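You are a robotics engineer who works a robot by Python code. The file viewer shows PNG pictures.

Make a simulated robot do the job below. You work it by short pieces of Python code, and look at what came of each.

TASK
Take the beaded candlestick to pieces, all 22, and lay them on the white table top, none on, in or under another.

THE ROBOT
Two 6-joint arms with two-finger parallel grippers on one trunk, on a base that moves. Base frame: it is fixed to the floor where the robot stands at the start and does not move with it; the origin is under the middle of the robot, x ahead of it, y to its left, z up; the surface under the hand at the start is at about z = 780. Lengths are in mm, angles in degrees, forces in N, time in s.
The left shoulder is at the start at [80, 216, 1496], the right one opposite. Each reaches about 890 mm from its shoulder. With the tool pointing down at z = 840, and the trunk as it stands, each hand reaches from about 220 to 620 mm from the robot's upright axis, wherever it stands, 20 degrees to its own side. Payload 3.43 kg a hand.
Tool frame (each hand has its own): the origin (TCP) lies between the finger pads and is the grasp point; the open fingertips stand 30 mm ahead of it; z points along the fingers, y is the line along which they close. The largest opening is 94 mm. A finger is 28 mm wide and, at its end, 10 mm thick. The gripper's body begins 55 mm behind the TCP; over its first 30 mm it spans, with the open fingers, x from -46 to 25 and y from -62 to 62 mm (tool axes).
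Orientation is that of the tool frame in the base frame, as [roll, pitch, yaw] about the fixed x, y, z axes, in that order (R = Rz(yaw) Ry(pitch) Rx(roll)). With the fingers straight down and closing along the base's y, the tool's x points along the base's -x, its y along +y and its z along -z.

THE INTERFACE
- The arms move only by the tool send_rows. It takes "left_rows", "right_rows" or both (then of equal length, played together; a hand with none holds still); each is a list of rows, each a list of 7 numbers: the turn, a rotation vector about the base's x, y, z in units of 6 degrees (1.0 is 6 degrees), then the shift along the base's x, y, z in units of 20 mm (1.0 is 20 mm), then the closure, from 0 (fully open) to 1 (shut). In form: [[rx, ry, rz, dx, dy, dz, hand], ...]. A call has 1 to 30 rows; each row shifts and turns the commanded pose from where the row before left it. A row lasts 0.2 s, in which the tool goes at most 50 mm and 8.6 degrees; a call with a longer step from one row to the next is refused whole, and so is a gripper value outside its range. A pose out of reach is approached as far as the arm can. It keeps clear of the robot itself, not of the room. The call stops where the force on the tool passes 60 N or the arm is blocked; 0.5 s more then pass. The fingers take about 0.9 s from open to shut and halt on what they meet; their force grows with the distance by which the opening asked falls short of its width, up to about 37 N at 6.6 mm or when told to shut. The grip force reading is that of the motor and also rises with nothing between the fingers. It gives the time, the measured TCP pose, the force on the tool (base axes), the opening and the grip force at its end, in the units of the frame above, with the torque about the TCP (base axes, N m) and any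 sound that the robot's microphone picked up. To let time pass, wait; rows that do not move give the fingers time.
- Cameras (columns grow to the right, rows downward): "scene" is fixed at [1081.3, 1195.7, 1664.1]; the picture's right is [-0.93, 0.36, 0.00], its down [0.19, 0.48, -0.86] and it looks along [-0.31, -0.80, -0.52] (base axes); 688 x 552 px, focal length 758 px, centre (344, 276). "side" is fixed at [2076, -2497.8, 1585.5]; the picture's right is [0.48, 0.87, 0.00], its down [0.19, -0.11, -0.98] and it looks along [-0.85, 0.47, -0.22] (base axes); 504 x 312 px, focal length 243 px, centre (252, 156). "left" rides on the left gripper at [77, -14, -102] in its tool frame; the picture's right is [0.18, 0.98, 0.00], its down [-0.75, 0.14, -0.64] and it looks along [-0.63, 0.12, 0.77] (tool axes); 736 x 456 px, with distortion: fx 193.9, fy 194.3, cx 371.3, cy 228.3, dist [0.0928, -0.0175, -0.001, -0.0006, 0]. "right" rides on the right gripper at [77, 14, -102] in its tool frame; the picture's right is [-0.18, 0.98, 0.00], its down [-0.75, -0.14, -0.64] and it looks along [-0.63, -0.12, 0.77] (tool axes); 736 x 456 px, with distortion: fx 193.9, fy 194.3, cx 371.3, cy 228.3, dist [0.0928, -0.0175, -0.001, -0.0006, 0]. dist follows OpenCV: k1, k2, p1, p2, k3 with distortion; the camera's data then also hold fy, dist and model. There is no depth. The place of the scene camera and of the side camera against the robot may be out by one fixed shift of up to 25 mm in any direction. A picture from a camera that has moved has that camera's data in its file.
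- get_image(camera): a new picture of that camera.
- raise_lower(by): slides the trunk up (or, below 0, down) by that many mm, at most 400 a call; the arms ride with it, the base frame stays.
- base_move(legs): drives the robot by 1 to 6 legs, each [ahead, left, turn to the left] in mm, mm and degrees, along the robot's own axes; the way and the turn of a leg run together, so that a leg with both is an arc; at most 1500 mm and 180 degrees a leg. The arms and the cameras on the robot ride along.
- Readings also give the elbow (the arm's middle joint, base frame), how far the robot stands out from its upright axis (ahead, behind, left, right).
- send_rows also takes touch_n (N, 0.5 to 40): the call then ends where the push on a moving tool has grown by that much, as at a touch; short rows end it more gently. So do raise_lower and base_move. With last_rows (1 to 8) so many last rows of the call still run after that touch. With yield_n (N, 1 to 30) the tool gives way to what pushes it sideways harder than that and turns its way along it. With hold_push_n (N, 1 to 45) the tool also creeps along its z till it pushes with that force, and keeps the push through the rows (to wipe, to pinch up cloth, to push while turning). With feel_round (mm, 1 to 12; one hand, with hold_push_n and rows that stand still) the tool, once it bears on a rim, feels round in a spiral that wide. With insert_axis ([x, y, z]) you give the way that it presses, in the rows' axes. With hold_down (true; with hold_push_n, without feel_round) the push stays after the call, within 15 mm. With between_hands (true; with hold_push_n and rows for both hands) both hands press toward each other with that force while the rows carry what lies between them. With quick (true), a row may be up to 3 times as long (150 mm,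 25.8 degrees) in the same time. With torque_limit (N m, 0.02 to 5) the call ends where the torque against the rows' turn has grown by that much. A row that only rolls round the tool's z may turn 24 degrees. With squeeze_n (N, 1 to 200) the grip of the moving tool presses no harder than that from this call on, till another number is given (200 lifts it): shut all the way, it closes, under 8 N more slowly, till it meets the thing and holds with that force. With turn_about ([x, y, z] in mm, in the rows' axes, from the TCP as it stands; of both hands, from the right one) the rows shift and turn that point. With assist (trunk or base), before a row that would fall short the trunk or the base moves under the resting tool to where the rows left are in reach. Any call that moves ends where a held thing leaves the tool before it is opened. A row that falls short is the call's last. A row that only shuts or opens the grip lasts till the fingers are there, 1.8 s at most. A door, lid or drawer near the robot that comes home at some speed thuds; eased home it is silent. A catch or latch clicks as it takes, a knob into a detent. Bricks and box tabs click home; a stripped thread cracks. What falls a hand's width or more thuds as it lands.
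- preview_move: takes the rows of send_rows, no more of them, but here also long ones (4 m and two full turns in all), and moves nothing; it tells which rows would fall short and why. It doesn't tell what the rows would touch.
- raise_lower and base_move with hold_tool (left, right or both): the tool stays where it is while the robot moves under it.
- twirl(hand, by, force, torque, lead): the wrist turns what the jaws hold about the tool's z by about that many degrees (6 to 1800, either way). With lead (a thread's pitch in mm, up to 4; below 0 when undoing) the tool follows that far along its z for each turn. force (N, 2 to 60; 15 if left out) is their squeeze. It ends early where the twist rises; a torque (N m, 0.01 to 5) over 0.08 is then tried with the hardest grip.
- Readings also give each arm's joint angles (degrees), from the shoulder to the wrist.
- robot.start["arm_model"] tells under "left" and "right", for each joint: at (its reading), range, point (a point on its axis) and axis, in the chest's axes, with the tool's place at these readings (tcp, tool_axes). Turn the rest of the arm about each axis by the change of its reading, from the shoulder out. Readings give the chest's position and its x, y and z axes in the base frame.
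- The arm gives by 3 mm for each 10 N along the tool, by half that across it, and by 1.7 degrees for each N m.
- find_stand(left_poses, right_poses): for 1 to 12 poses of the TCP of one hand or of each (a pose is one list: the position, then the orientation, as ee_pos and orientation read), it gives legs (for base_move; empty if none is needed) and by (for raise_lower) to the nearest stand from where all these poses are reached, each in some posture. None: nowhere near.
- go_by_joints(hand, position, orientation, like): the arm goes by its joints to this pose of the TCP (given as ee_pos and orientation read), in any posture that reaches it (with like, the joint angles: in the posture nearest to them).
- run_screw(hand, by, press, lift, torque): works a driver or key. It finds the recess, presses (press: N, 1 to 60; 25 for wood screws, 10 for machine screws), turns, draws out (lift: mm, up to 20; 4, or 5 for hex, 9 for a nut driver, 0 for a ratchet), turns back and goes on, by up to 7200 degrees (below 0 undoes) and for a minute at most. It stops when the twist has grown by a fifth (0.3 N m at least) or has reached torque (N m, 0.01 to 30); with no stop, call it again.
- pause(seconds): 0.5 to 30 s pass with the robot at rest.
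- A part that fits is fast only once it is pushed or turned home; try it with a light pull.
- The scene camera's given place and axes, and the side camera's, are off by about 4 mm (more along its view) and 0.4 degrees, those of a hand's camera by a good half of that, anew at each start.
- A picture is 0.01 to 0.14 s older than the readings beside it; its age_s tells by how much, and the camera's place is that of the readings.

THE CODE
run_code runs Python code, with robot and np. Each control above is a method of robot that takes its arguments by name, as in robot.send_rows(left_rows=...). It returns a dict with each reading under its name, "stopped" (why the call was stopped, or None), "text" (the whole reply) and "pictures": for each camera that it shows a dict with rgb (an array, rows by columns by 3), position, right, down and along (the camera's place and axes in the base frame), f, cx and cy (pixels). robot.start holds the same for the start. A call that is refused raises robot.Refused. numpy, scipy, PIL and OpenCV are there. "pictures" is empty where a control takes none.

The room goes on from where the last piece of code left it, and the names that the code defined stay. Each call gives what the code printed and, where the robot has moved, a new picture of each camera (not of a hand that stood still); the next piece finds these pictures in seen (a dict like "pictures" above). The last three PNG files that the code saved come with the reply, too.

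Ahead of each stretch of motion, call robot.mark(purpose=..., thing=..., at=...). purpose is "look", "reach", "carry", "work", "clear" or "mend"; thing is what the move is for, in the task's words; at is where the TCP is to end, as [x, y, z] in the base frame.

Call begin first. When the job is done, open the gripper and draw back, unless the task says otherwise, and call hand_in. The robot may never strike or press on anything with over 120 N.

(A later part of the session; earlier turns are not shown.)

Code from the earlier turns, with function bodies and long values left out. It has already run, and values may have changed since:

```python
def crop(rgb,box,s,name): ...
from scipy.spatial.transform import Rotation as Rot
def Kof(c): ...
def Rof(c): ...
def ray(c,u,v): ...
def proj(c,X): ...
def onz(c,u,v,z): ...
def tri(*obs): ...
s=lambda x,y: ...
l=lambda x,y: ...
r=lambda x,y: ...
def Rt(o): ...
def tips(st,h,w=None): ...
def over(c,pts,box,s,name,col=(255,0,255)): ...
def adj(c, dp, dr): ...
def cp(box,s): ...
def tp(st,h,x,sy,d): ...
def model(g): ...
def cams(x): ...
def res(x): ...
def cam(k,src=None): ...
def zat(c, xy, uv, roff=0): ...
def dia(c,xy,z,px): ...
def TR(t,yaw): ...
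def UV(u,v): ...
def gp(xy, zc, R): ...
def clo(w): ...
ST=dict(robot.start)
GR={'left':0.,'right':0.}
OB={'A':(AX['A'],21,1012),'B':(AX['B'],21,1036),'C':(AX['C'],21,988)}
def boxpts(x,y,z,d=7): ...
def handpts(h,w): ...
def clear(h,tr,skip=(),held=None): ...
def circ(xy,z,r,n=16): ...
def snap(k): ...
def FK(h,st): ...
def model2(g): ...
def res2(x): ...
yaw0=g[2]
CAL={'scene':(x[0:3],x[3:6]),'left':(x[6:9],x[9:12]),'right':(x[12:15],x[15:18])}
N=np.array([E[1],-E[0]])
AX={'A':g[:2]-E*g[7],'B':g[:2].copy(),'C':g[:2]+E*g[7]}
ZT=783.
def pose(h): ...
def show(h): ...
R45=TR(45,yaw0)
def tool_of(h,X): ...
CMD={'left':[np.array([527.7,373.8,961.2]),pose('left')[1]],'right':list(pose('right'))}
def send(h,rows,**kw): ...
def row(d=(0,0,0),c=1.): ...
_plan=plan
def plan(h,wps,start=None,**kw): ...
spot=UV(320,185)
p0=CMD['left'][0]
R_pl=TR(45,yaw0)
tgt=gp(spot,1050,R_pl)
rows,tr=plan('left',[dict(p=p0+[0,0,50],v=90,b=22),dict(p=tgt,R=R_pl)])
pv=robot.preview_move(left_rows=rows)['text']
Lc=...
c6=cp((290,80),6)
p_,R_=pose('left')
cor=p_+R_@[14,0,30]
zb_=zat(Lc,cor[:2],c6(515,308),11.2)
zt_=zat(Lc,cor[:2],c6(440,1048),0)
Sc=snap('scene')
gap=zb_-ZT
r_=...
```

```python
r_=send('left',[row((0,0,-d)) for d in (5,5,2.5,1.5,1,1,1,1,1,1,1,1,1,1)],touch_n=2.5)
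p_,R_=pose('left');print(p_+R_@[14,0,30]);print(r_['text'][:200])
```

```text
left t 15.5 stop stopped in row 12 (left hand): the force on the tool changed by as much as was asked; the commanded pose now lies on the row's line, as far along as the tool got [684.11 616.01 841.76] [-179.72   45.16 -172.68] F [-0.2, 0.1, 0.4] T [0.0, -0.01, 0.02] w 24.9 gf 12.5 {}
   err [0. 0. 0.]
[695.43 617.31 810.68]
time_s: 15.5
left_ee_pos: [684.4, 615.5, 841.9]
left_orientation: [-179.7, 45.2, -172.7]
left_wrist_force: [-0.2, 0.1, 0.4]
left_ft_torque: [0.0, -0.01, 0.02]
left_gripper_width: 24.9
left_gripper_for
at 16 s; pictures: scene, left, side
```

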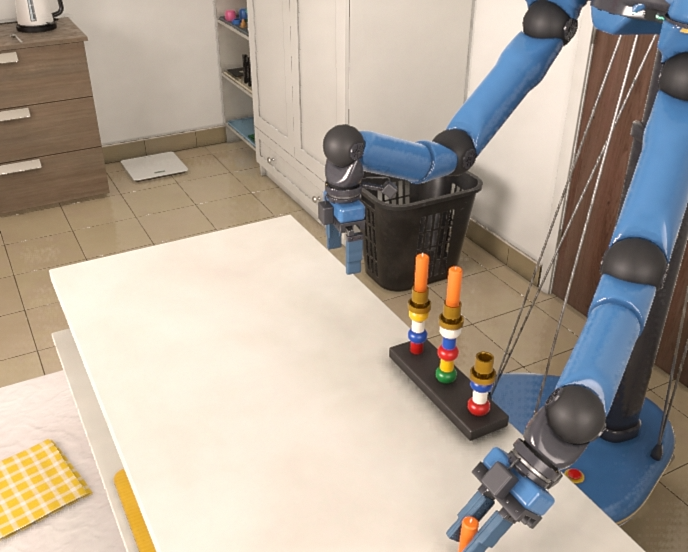

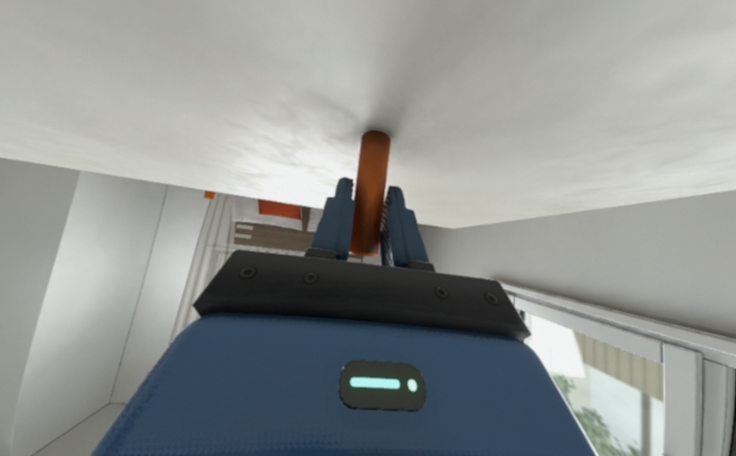

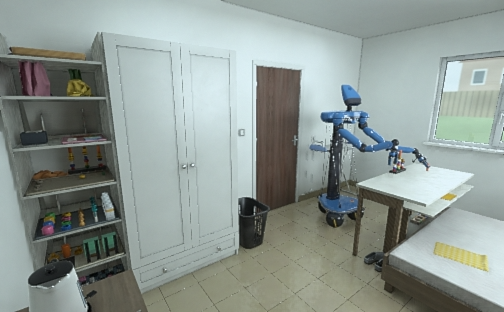

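```python
CMD['left']=[np.array([682.5,617.3,841.8]),R45.copy()]
def send(h,rows,quiet=False,**kw):
    r_=robot.send_rows(**{h+'_rows':rows},**kw);ST.clear();ST.update(r_);GR[h]=rows[-1][6]
    n=len(rows)
    if r_['stopped']:
        import re
        m=re.search(r'row (\d+)',r_['stopped']);n=int(m.group(1)) if m else n
    for q in rows[:n]:
        CMD[h]=[CMD[h][0]+20*np.array(q[3:6]),Rot.from_rotvec(np.radians(6*np.array(q[:3]))).as_matrix()@CMD[h][1]]
    if r_['stopped']:
        d=np.array(rows[n-1][3:6]);GR[h]=rows[n-1][6]
        if 'lies on the row' in r_['stopped'] and np.linalg.norm(d)>0:
            d/=np.linalg.norm(d);CMD[h][0]=CMD[h][0]+d*np.dot(pose(h)[0]-CMD[h][0],d)
        else: CMD[h]=list(pose(h))
    show(h);return r_
def show(h):
    p,R=pose(h)
    print(h,'t',ST['time_s'],'stop',(ST['stopped'] or '-')[:110],p,'err',p-CMD[h][0],'F',ST[h+'_wrist_force'],'w',ST[h+'_gripper_width'],'gf',ST[h+'_gripper_force'],{k:v for k,v in ST.items() if 'sound' in k or 'heard' in k} or '')
fl=lambda p:[round(float(a),1) for a in p]
def go(h,wps,purpose,thing,at=None,skip=(),held=None,minc=4,dry=False,**kw):
    rows,tr=plan(h,wps);cl=clear(h,tr,skip,held);print(purpose,len(rows),'rows',cl[:3])
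    if dry: return rows,tr
    bad=[c for c in cl if c[0][0]<minc and not(c[1][0] in('finger','held') and c[1][1] in('table','base') and c[0][0]>-.5)]
    assert not bad,bad
    pv=robot.preview_move(**{h+'_rows':rows})['text'];assert pv.startswith('every'),pv
    if purpose: robot.mark(purpose=purpose,thing=thing,at=fl(tr[0][-1] if at is None else at))
    r_=send(h,rows,**kw);return r_
def hdir(R): d=R[:2,2];return np.r_[d/np.linalg.norm(d),0]
def release(h,thing,w,back=45,up=45):
    p,R=CMD[h];end=p-hdir(R)*back+[0,0,up]
    robot.mark(purpose='clear',thing=thing,at=fl(end))
    send(h,[row(c=clo(w))])
    return end
OB['candleC']=(UV(320,185),12,868)
end=release('left','left candle',56,60,60)
go('left',[dict(p=end,v=150)],'clear','left candle',skip=['candleC'])
pg=gp(AX['B'],978.5,R45)-np.r_[N*4,0]
go('left',[dict(p=np.r_[UV(130,-60),1000],b=70),dict(p=pg-np.r_[N*62,-8],b=40),dict(p=pg,v=120)],'reach','middle candle',skip=['B'])
print(ST['left_joint angles'],tool_of('left',np.r_[AX['B'],998]))
```

```text
left t 16.3 stop - [683.46 615.65 841.57] err [ 0.96 -1.65 -0.23] F [0.0, -0.2, 0.9] w 55.9 gf 0.1 
clear 5 rows [((27.7, 0.0), ('finger', 'table')), ((36.1, 0.0), ('body', 'candleC')), ((46.8, 0.0), ('cam', 'table'))]
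left t 18.1 stop - [623.36 607.83 900.35] err [ 0.39 -1.96 -1.45] F [0.2, 0.7, 0.1] w 55.9 gf 0.1 
reach 14 rows [((29.1, 14.0), ('finger', 'A')), ((31.8, 6.5), ('finger', 'C')), ((32.3, 14.0), ('body', 'B'))]
left t 21.2 stop - [ 535.71  276.66 1008.29] err [ 0.74  0.43 -1.32] F [0.0, -0.8, 0.0] w 55.9 gf 0.1 
[7.7, 8.9, 0.0, 133.9, 0.3, -97.6, -0.2] [-2.91 -0.39 17.56]
at 21 s; pictures: scene, left, side
```

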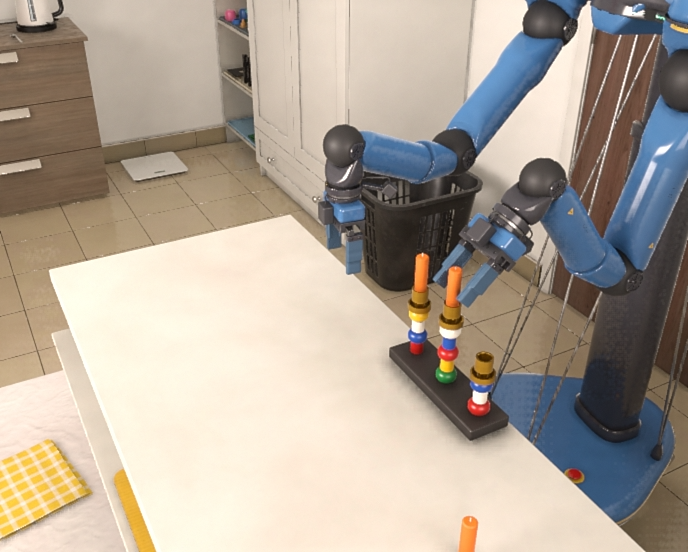

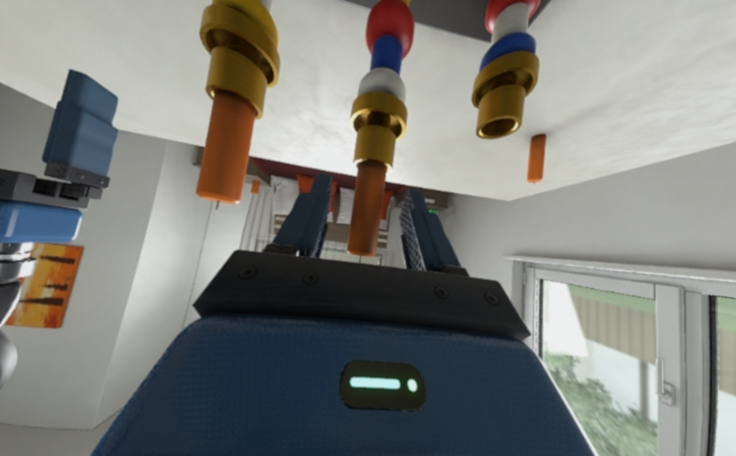

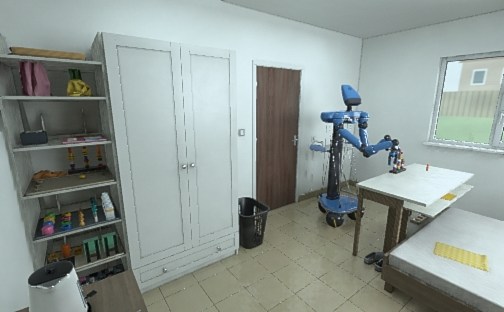

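```python
def grip(h,xy,sq=15,wpre=None):
    p,R=pose(h);e=((np.r_[xy,p[2]]-p)@R)[1];d=R[:,1]*e if abs(e)>.8 else np.zeros(3);d[2]=0
    rows=([row(d,GR[h]+.1)] if np.any(d) else [])+[row(c=1)]
    send(h,rows,squeeze_n=sq);print('  lateral',round(e,1))
def heldpts(h,xy,r,z0,z1):
    p,R=pose(h);return (np.vstack([circ(xy,z,r) for z in np.linspace(z0,z1,5)])-p)@R
def touch(h,steps=(2,1.5,1,1,1,1,1,1,1,1),n=2.5):
    r_=send(h,[row((0,0,-d)) for d in steps],touch_n=n);return r_['stopped']
grip('left',AX['B'])
assert 20<ST['left_gripper_width']<27
held=heldpts('left',AX['B'],11.3,950,1031);p0=CMD['left'][0].copy();zg=pose('left')[0][2]
OB['B']=(AX['B'],21,969)
spot=UV(255,185);tgt=np.r_[p0[:2]+spot-AX['B'],zg-168.7+7]
go('left',[dict(p=p0+[0,0,46],v=80,b=18),dict(p=np.r_[UV(150,70),1010],b=70),dict(p=tgt+[0,0,50],b=35),dict(p=tgt,v=110)],'carry','middle candle',at=tgt-[0,0,7],skip=['B'],held=held)
print(touch('left'),'dz',pose('left')[0][2]-zg)
```

```text
left t 23.6 stop - [ 535.36  276.24 1008.78] err [ 0.4   0.01 -0.84] F [-0.6, -0.1, 1.0] w 20.9 gf 12.6 
  lateral -0.4
carry 16 rows [((25.6, 16.0), ('finger', 'candleC')), ((33.0, 16.0), ('finger', 'table')), ((41.8, 15.0), ('held', 'candleC'))]
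left t 27.4 stop - [686.34 550.75 844.78] err [-0.29 -1.62 -2.29] F [-1.3, -0.3, -0.7] w 20.7 gf 12.5 
left t 29.1 stop stopped in row 6 (left hand): the force on the tool changed by as much as was asked; the commanded pose now li [687.66 549.26 842.01] err [ 1.04 -3.1   0.  ] F [0.2, -0.2, -0.7] w 20.7 gf 12.1 
stopped in row 6 (left hand): the force on the tool changed by as much as was asked; the commanded pose now lies on the row's line, as far along as the tool got dz -166.7674601367239
at 29 s; pictures: scene, left, side
```

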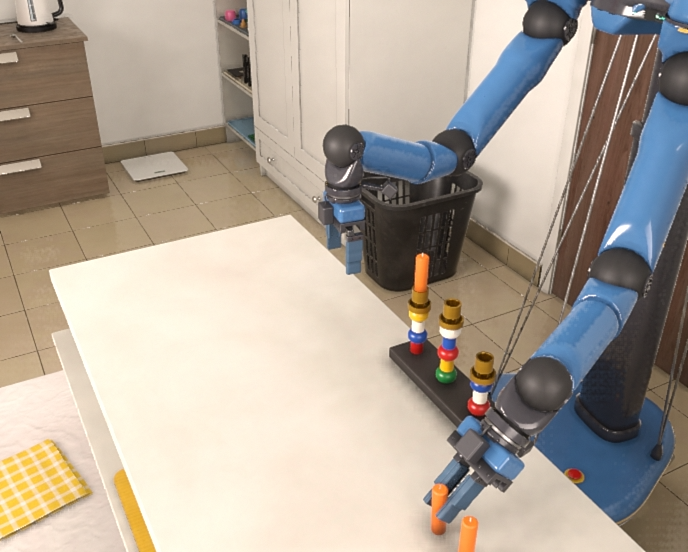

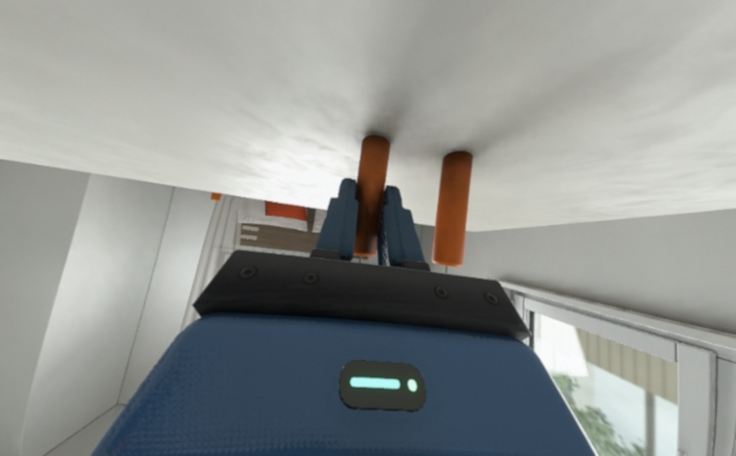

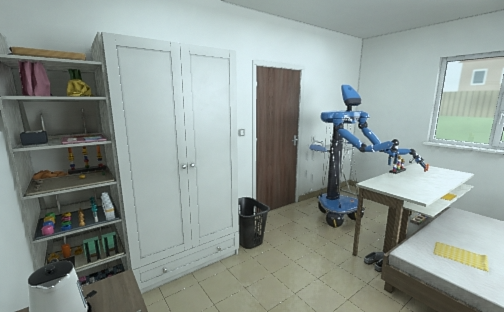

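```python
Lc=snap('left');Sc=snap('scene')
pB=pose('left')[0][:2]+N*15.3+0;pC=np.array([695.4,617.3])
pts=np.r_[circ(pB,783,11.2),circ(pC,783,11.2),circ(pB,783+80,11.2),circ(pC,783+80,11.2)]
over(Lc,pts,(330,110,500,280),6,'a.png');over(Sc,pts,(410,470,500,552),10,'b.png')
```

```text
at 29 s; pictures: a.png, b.png
```

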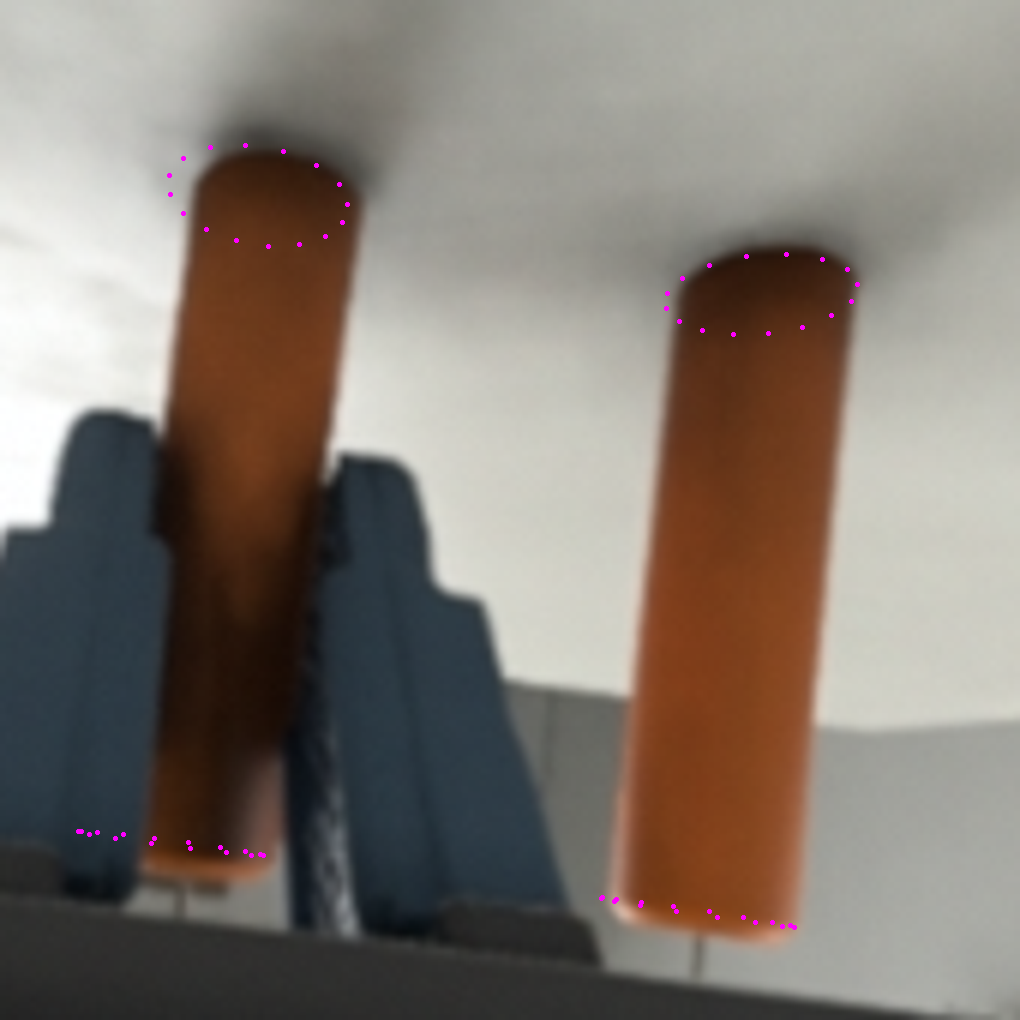

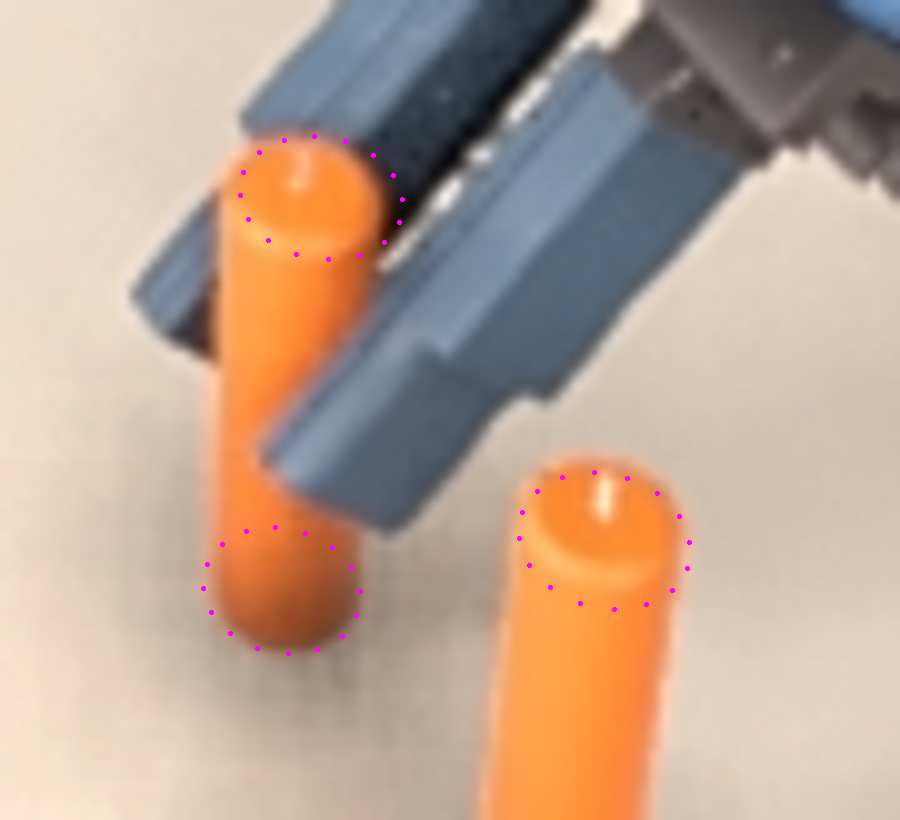

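```python
OB['candleB']=(pB,12,868);OB['candleC']=(pC,12,868)
def leave(h,thing,w,skip,back=55,up=55):
    end=release(h,thing,w,back,up);go(h,[dict(p=end,v=150)],'clear',thing,skip=skip)
leave('left','middle candle',56,['candleB'])
pg=gp(AX['B'],943.5,R45)
go('left',[dict(p=np.r_[UV(130,-45),985],b=70),dict(p=pg-np.r_[N*55,-12],b=40),dict(p=pg,v=120)],'reach','middle cup',skip=['B'])
print(tool_of('left',np.r_[AX['B'],955]))
```

```text
left t 30.1 stop - [686.66 549.73 842.56] err [ 0.04 -2.64  0.55] F [-0.1, 0.5, -1.2] w 55.8 gf 0.0 
clear 5 rows [((6.5, 0.0), ('finger', 'candleC')), ((27.9, 0.0), ('finger', 'table')), ((39.6, 0.0), ('body', 'candleB'))]
left t 31.4 stop - [631.68 543.99 896.89] err [-0.38 -1.49 -0.12] F [-0.1, -0.9, -0.5] w 55.8 gf 0.1 
reach 13 rows [((12.3, 5.5), ('finger', 'C')), ((28.7, 12.5), ('finger', 'A')), ((31.5, 13.0), ('body', 'A'))]
left t 34.3 stop - [540.02 275.5  972.76] err [ 1.09 -1.23 -1.86] F [-0.3, 0.2, -0.2] w 55.8 gf 0.1 
[ 5.22  1.3  19.9 ]
at 34 s; pictures: scene, left, side
```

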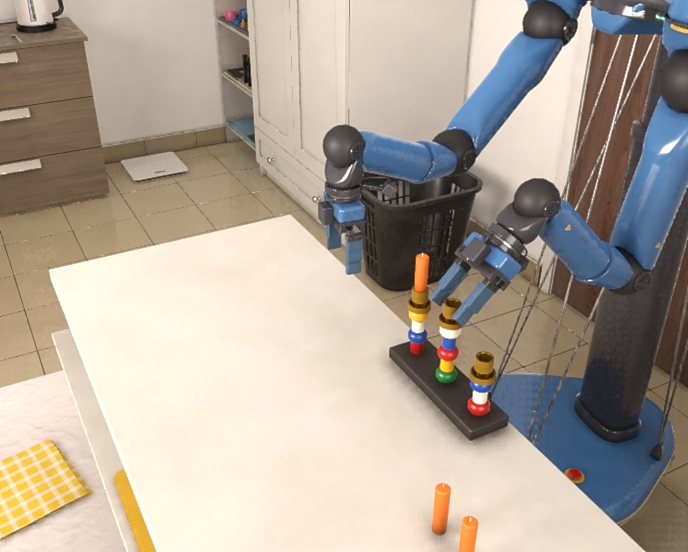

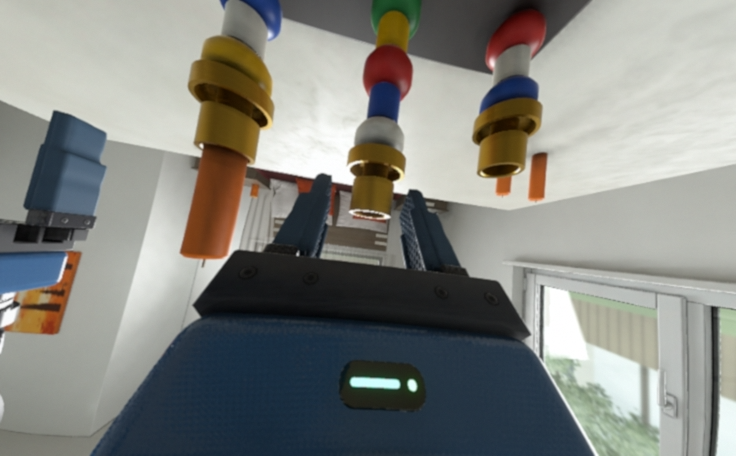

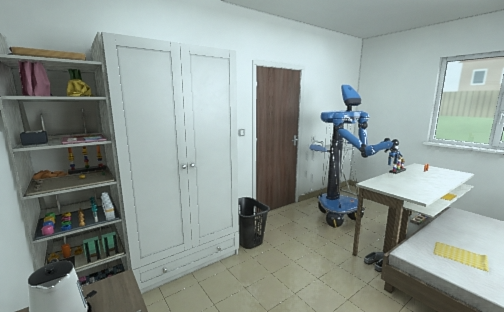

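```python
grip('left',AX['B'])
zg=pose('left')[0][2];p0=CMD['left'][0].copy()
held=heldpts('left',AX['B'],20.5,924,968)
robot.mark(purpose='work',thing='middle cup, off its rod',at=fl(p0+[0,0,30]))
send('left',[row((0,0,d)) for d in (2,3,5,5,5,5,5)],touch_n=6)
Lc=snap('left');over(Lc,[],(300,30,460,250),5,'a.png');over(snap('scene'),[],(390,240,520,440),5,'b.png')
```

```text
left t 36.8 stop - [539.68 276.78 973.67] err [ 0.92 -1.25 -0.94] F [-2.2, 0.3, -1.8] w 29.2 gf 14.0 
  lateral 1.3
left t 37.9 stop stopped in row 3 (left hand): the force on the tool changed by as much as was asked; the commanded pose now li [539.73 277.17 973.75] err [ 0.97 -0.86  0.  ] F [-2.9, -0.9, -0.7] w 29.2 gf 14.5
at 38 s; pictures: scene, left, side, a.png, b.png
```

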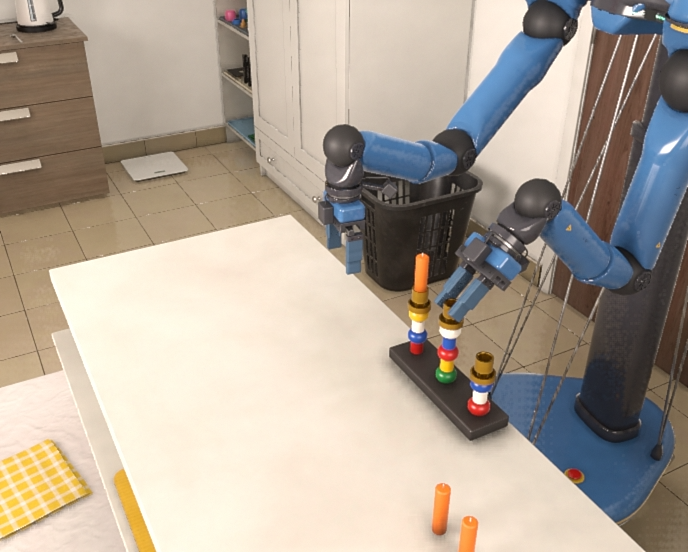

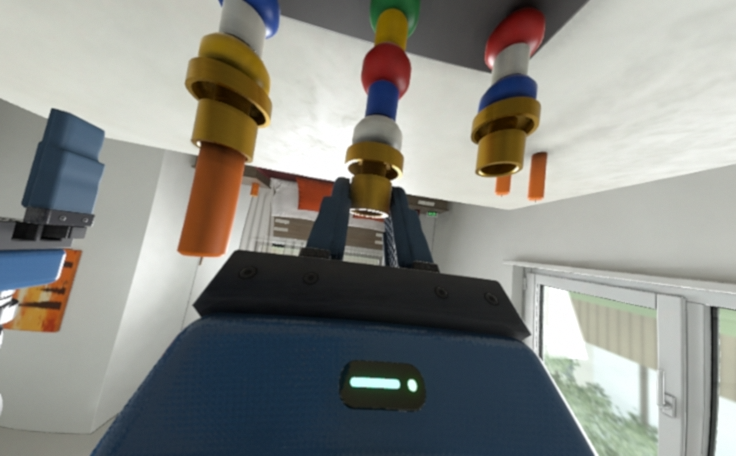

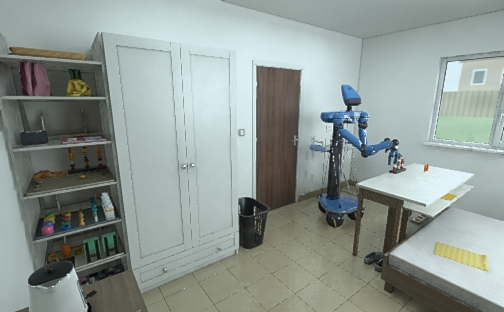

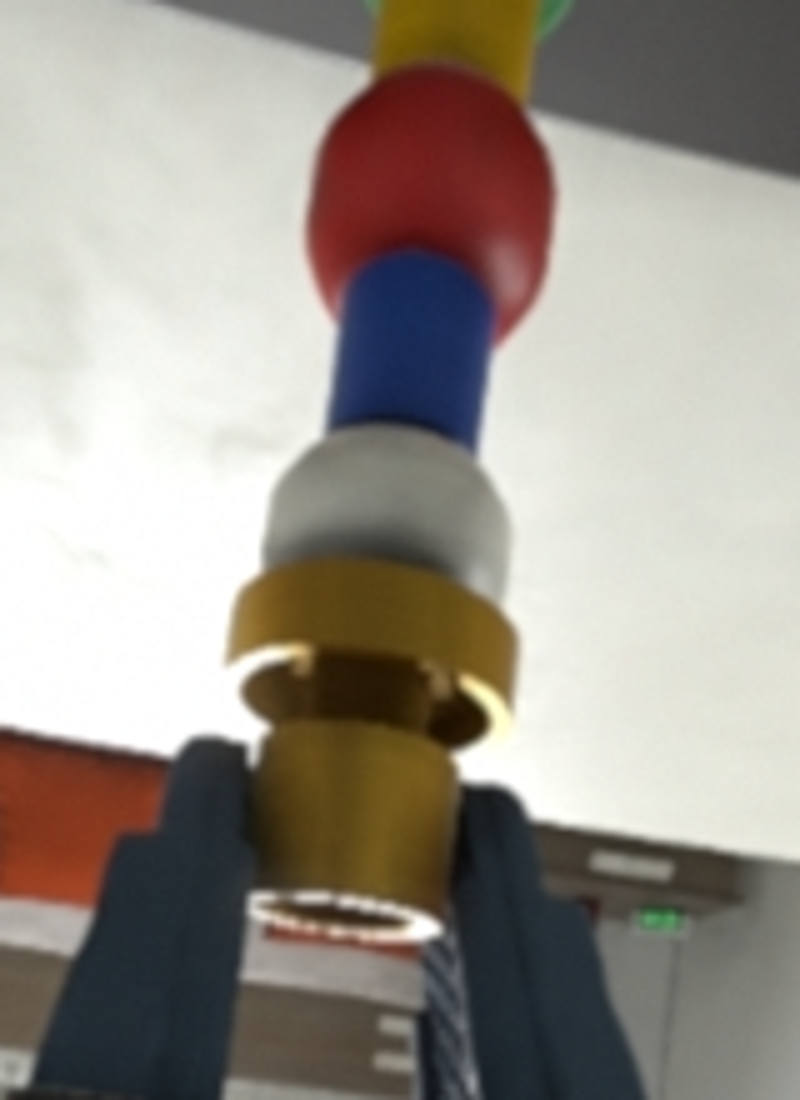

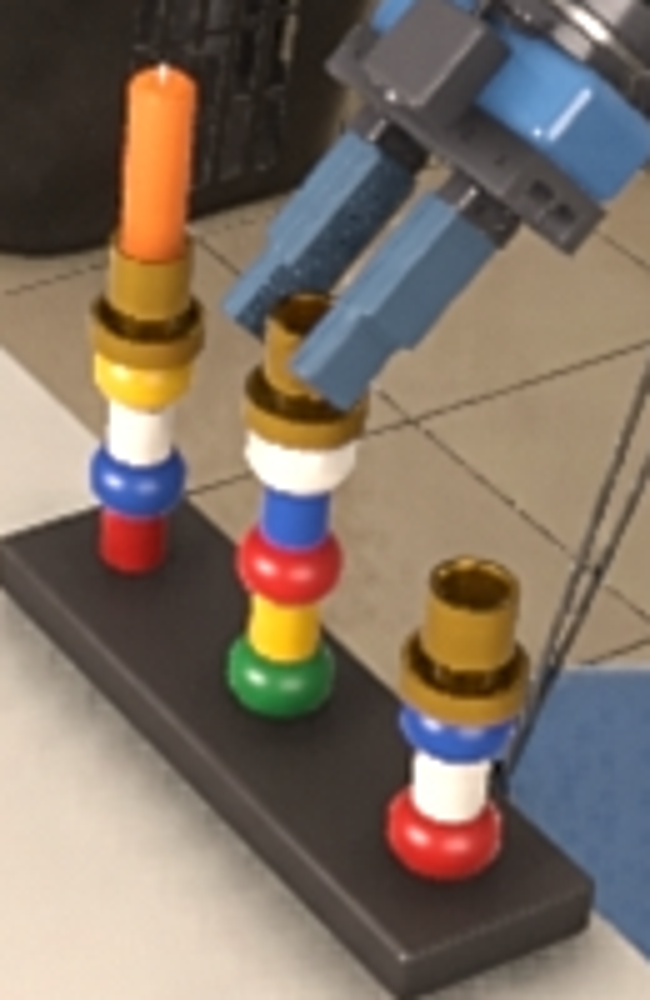

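```python
print(ST['left_ft_torque'])
r_=send('left',[row((-.4,0,1))]+[row((0,0,1))]*6+[row()]*2,touch_n=16,squeeze_n=28);print(r_['text'][:700])
over(snap('left'),[],(300,30,460,250),5,'a.png');over(snap('scene'),[],(380,240,520,445),5,'b.png')
```

```text
[0.0, 0.0, -0.04]
left t 39.9 stop stopped in row 8 (left hand): the force on the tool changed by as much as was asked; the commanded pose now li [540.86 275.94 973.85] err [0. 0. 0.] F [-1.6, -2.0, -4.3] w 28.8 gf 28.4 
time_s: 39.9
left_ee_pos: [540.9, 276.0, 974.2]
left_orientation: [-179.8, 44.8, -172.5]
left_wrist_force: [-1.6, -2.0, -4.3]
left_ft_torque: [0.01, -0.05, -0.05]
left_gripper_width: 28.8
left_gripper_force: 28.4
left_joint angles: [7.6, 5.4, 0.0, 130.4, 0.3, -90.8, -0.1]
left_elbow: [150.2, 224.1, 913.9]
right_ee_pos: [638.6, 2.1, 949.0]
right_orientation: [179.9, -0.2, -180.0]
right_wrist_force: [0.6, 0.7, -0.5]
right_ft_torque: [0.0, 0.01, -0.01]
right_gripper_width: 94.0
right_gripper_force: 0.0
right_joint angles: [-21.3, 47.8, 0.0, 66.1, 0.0, -113.9, 21.3]
right_elbow: [351.9, -107.0, 1057.5]
left joints allow a turn about the tool's z of: [170.0, -170.0]
trunk travel left (down, up):
at 40 s; pictures: scene, side, a.png, b.png
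```

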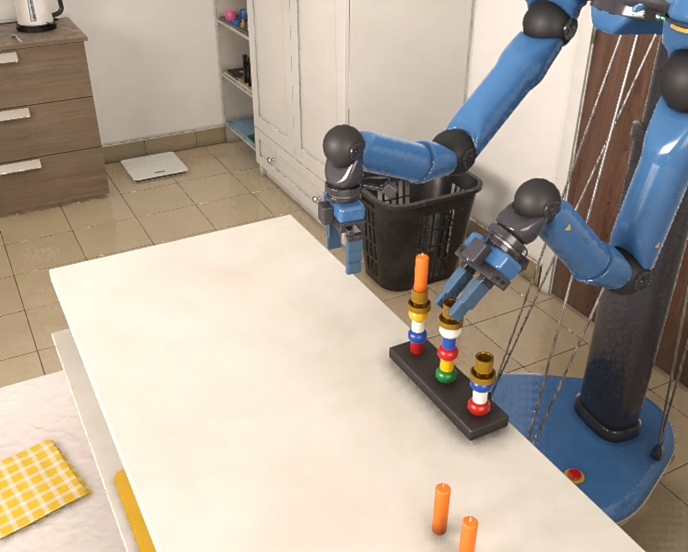

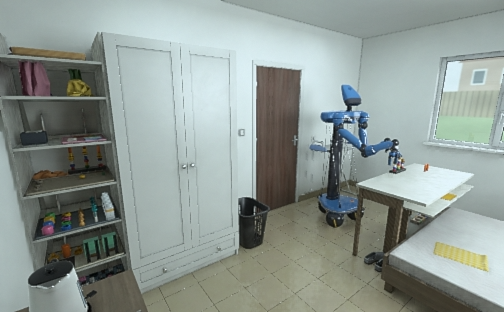

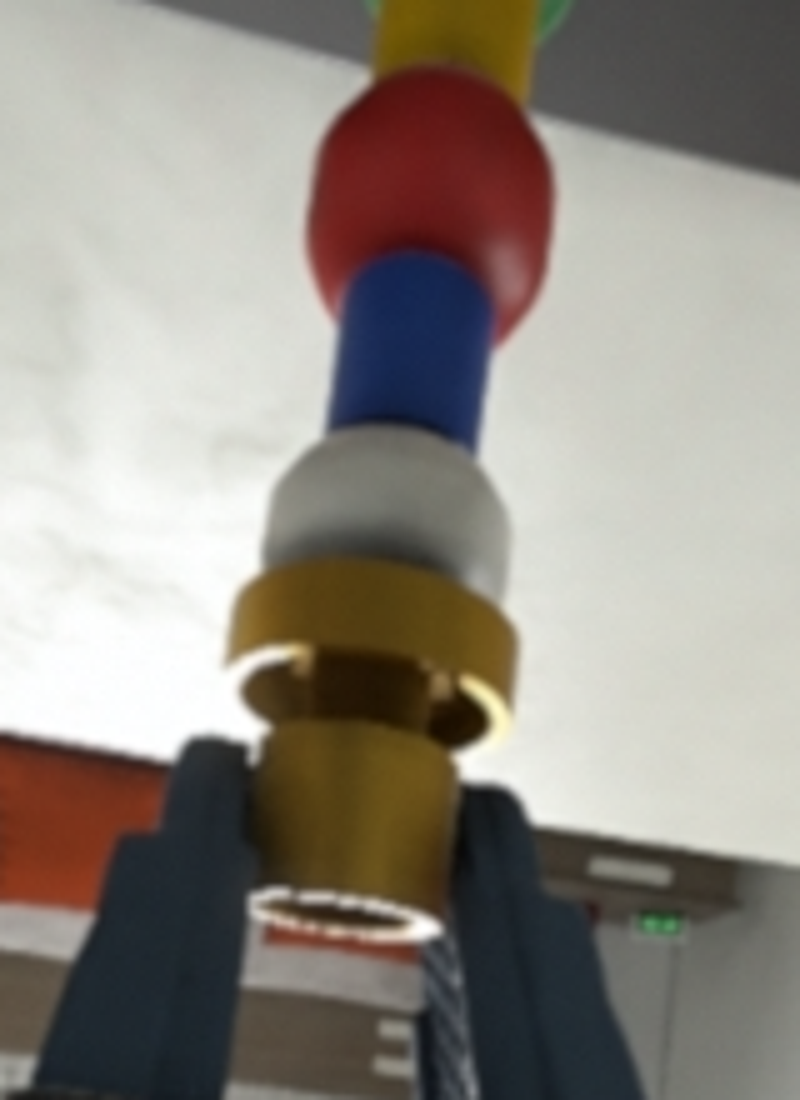

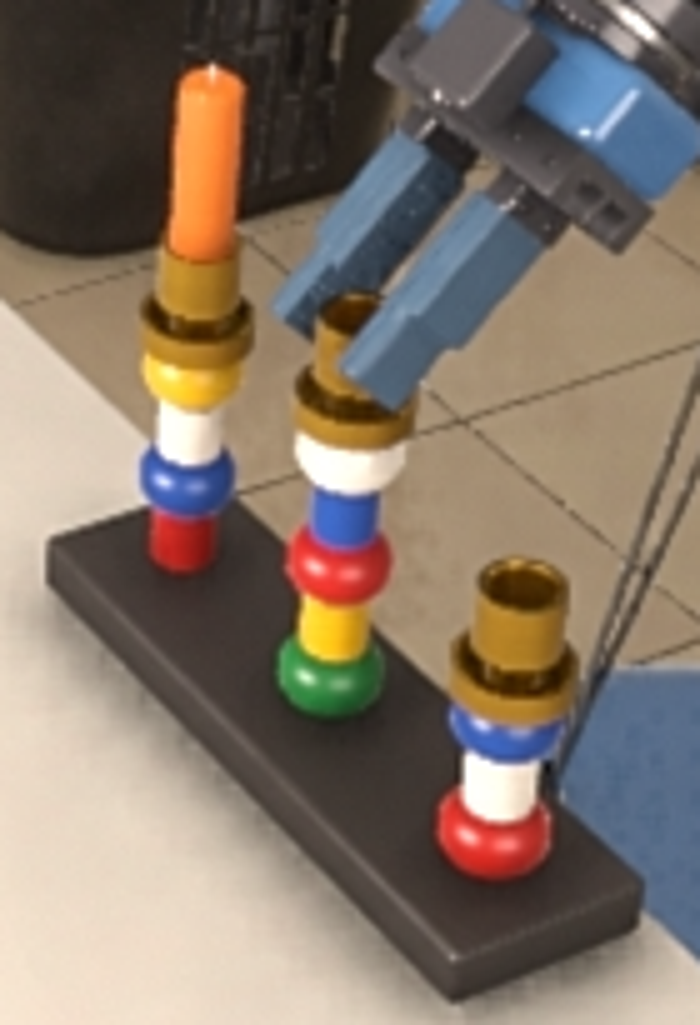

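```python
def yawrows(h,xy,deg,n):
    rows=[];p,R=CMD[h];p=p.copy();X=[p.copy()];RR=[R];c=np.r_[xy,0]
    Q=Rot.from_euler('z',deg/n,degrees=True).as_matrix()
    for i in range(n):
        q=Q@(p-c)+c;rows.append([0.,0.,deg/n/6]+[float(a) for a in (q-p)/20]+[1.]);p=q;X.append(p);RR.append(Q@RR[-1])
    return rows,(np.array(X),Rot.from_matrix(np.array(RR)),np.ones(n+1))
rows,tr=yawrows('left',AX['B'],20,8);print(clear('left',tr,skip=['B']))
robot.mark(purpose='work',thing='middle cup, loosen it',at=fl(tr[0][-1]))
r_=send('left',rows,torque_limit=0.4);print(r_['text'][:600])
over(snap('left'),[],(300,30,460,250),5,'a.png');over(snap('scene'),[],(380,240,520,445),5,'b.png')
```

```text
[((8.7, 8.0), ('body', 'A')), ((35.5, 8.0), ('finger', 'A')), ((50.4, 8.0), ('body', 'B')), ((55.1, 1.75), ('finger', 'C'))]
left t 41.9 stop - [540.84 273.35 973.71] err [-1.33  0.46 -0.15] F [-1.8, -1.2, -1.3] w 28.8 gf 28.4 
time_s: 41.9
left_ee_pos: [540.8, 273.3, 974.1]
left_orientation: [-179.7, 45.0, -152.7]
left_wrist_force: [-1.8, -1.2, -1.3]
left_ft_torque: [-0.04, -0.07, -0.05]
left_gripper_width: 28.8
left_gripper_force: 28.4
left_joint angles: [-1.4, 7.0, 0.0, 128.2, -19.8, -93.6, 19.9]
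left_elbow: [159.1, 213.6, 919.3]
right_ee_pos: [638.6, 1.8, 949.0]
right_orientation: [179.9, -0.2, -180.0]
right_wrist_force: [-0.3, -0.3, 1.4]
right_ft_torque: [-0.03, -0.01, -0.01]
right_gripper_width: 94.0
right_gripper_force: 0.1
right_joint angles: [-21.3, 47.8, 0.0, 66.1, 0.0, -113.9, 21.3]
right_elbow: [351.9, -1
at 42 s; pictures: scene, left, side, a.png, b.png
```

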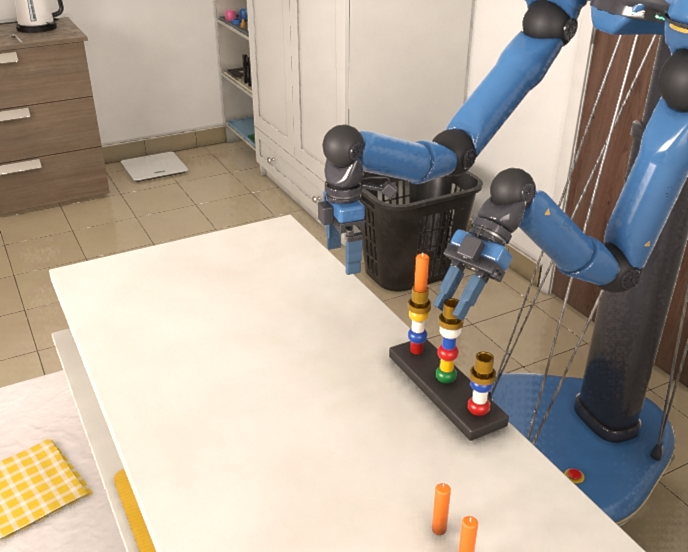

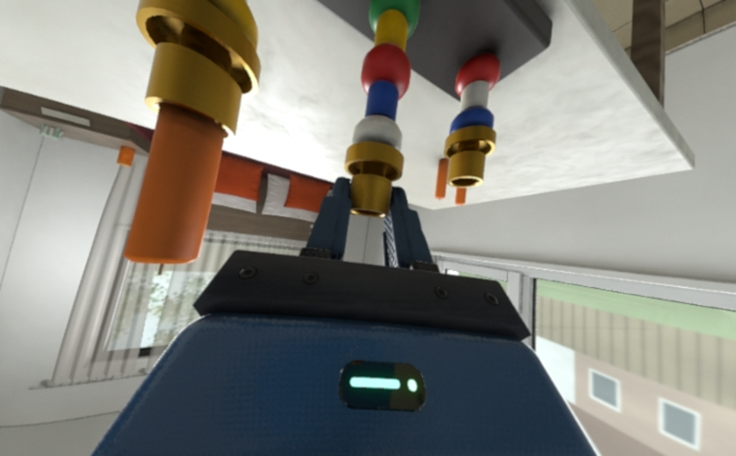

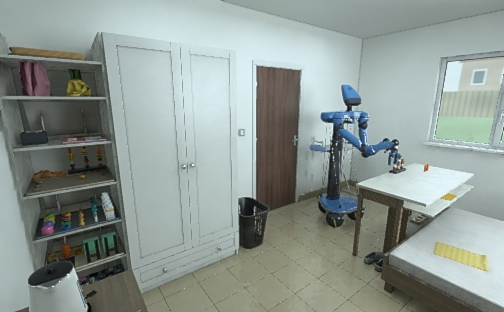

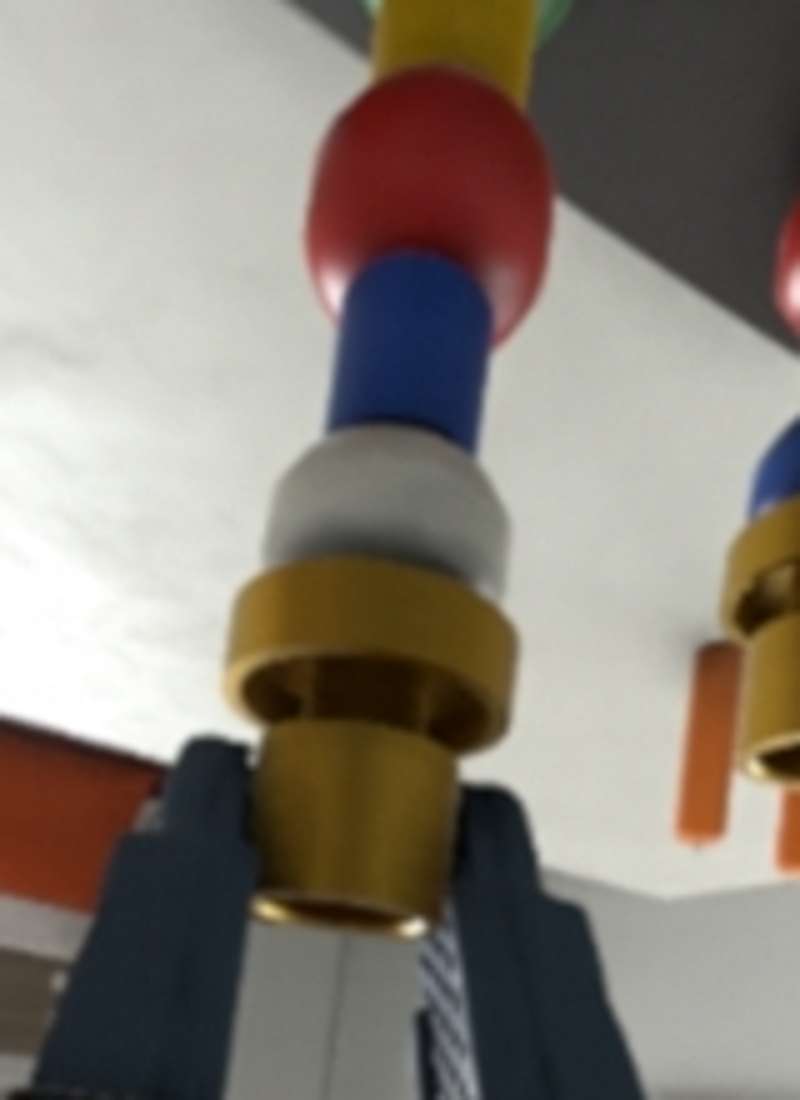

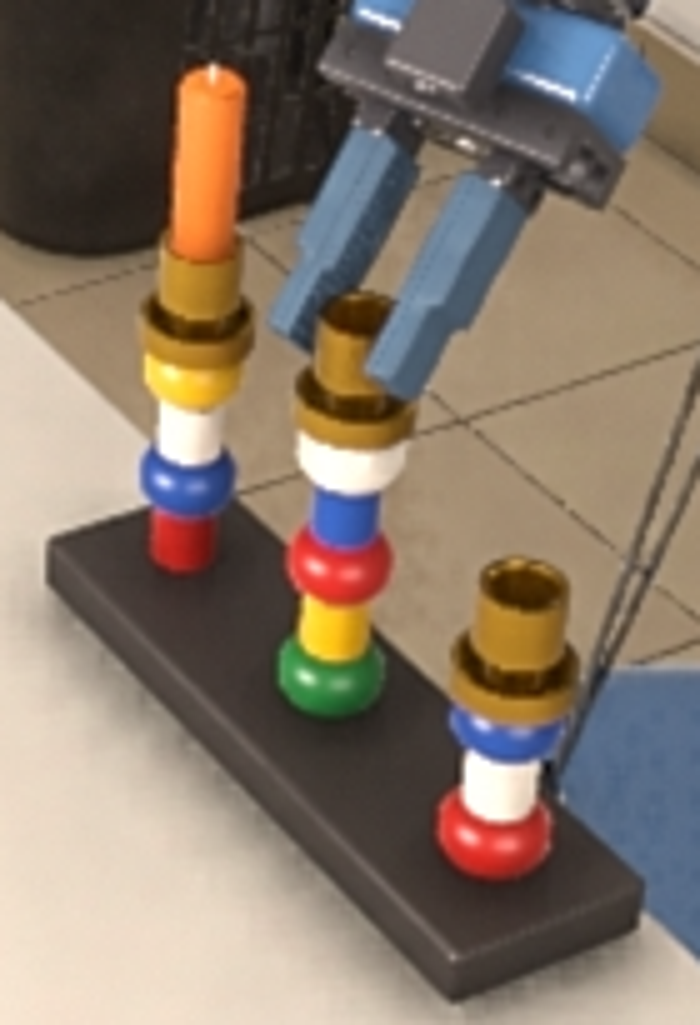

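```python
AX['B']=np.array([549.9,278.0])
def trunk(by,hold=None):
    kw={'hold_tool':hold} if hold else {}
    r_=robot.raise_lower(by=by,**kw);ST.clear();ST.update(r_)
    for h in CMD:
        if hold not in(h,'both'): CMD[h][0]=CMD[h][0]+[0,0,by]
    show('left');show('right');print('chest',ST['chest position'])
tgt=np.r_[AX['B'],973.5]
robot.mark(purpose='reach',thing='middle cup, from above',at=fl(tgt))
send('left',[row(c=clo(54))])
trunk(175,'left')
R0=TR(0,yaw0)
rows,tr=plan('left',[dict(p=tgt,R=R0,v=100)])
print(clear('left',tr,skip=['B']),robot.preview_move(left_rows=rows)['text'])
```

```text
left t 43.7 stop - [541.26 273.36 973.92] err [-0.92  0.47  0.07] F [-0.3, 0.5, 0.2] w 53.5 gf 0.1 
left t 46.8 stop - [540.91 273.09 973.06] err [-1.26  0.2  -0.79] F [-0.7, 0.4, 0.3] w 53.5 gf 0.1 
right t 46.8 stop - [ 637.34    2.56 1122.79] err [-0.62  0.3  -0.35] F [0.3, -0.2, 0.1] w 94.0 gf 0.1 
chest [0.5, 0.3, 1449.2]
[((8.7, 0.0), ('body', 'A')), ((22.9, 0.0), ('finger', 'A')), ((43.4, 8.0), ('finger', 'C')), ((50.4, 0.0), ('body', 'B'))] every row is in reach
at 47 s; pictures: scene, right, left, side
```

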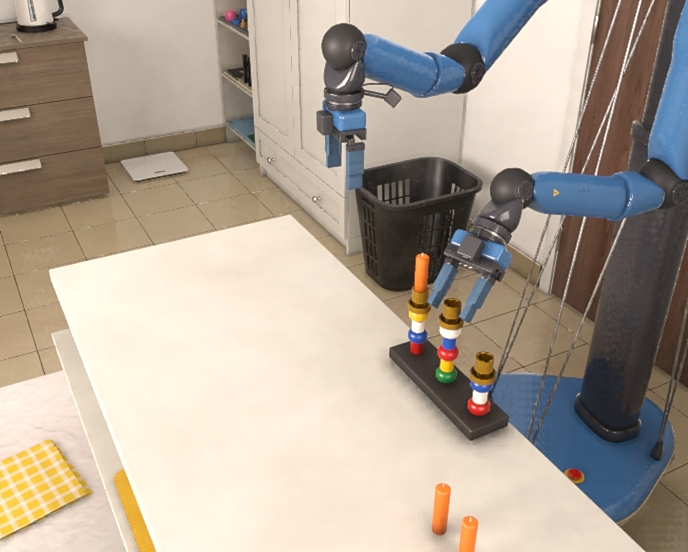

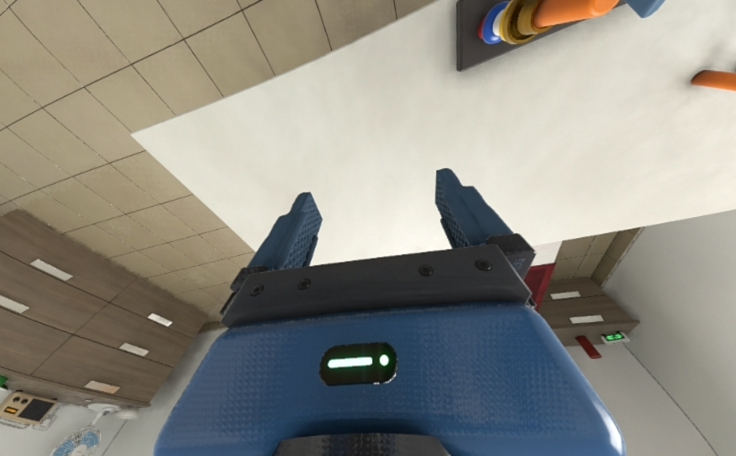

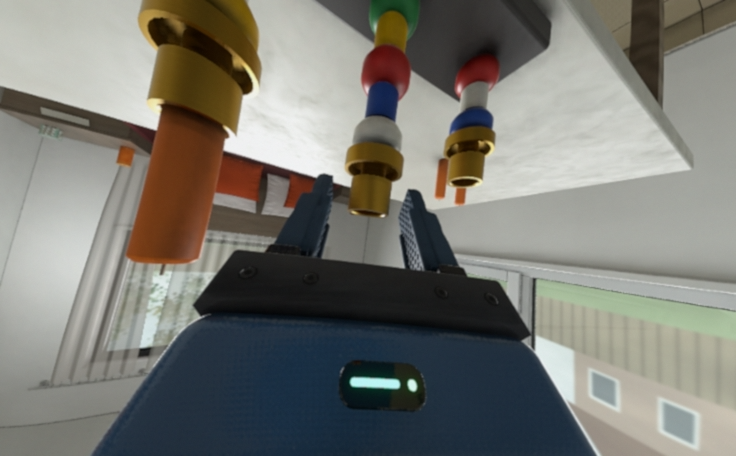

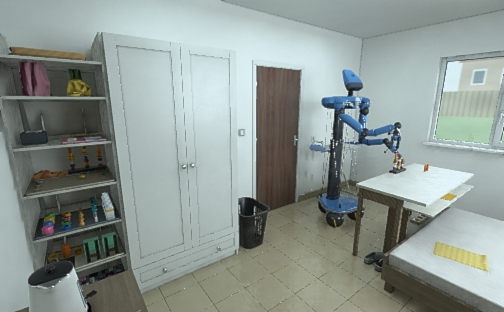

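```python
CMD['left'][0]=(CMD['left'][0]+pose('left')[0])/2
rows,tr=plan('left',[dict(p=tgt,R=R0,v=100)])
r_=send('left',rows);print(ST['left_orientation'],ST['left_joint angles'],ST["left joints allow a turn about the tool's z of"])
def handcam(h):
    c=robot.get_image(camera=h)['pictures'][h];return adj(c,*CAL[h])
Lc=snap('left');p_,R_=pose('left')
over(Lc,np.r_[circ(AX['B'],968,14.6),circ(AX['B'],936,20.4),tips(ST,'left')],(290,130,450,270),7,'a.png')
over(snap('scene'),np.r_[circ(AX['B'],968,14.6),tips(ST,'left')],(400,240,510,350),8,'b.png')
```

```text
left t 48.8 stop - [549.77 279.04 973.51] err [-0.13  1.04  0.01] F [0.2, 0.3, 0.8] w 53.5 gf 0.1 
[-179.9, -0.2, -172.7] [7.7, 20.2, 0.0, 86.7, 0.1, -107.1, -0.3] [170.0, -170.0]
at 49 s; pictures: scene, left, side, a.png, b.png
```

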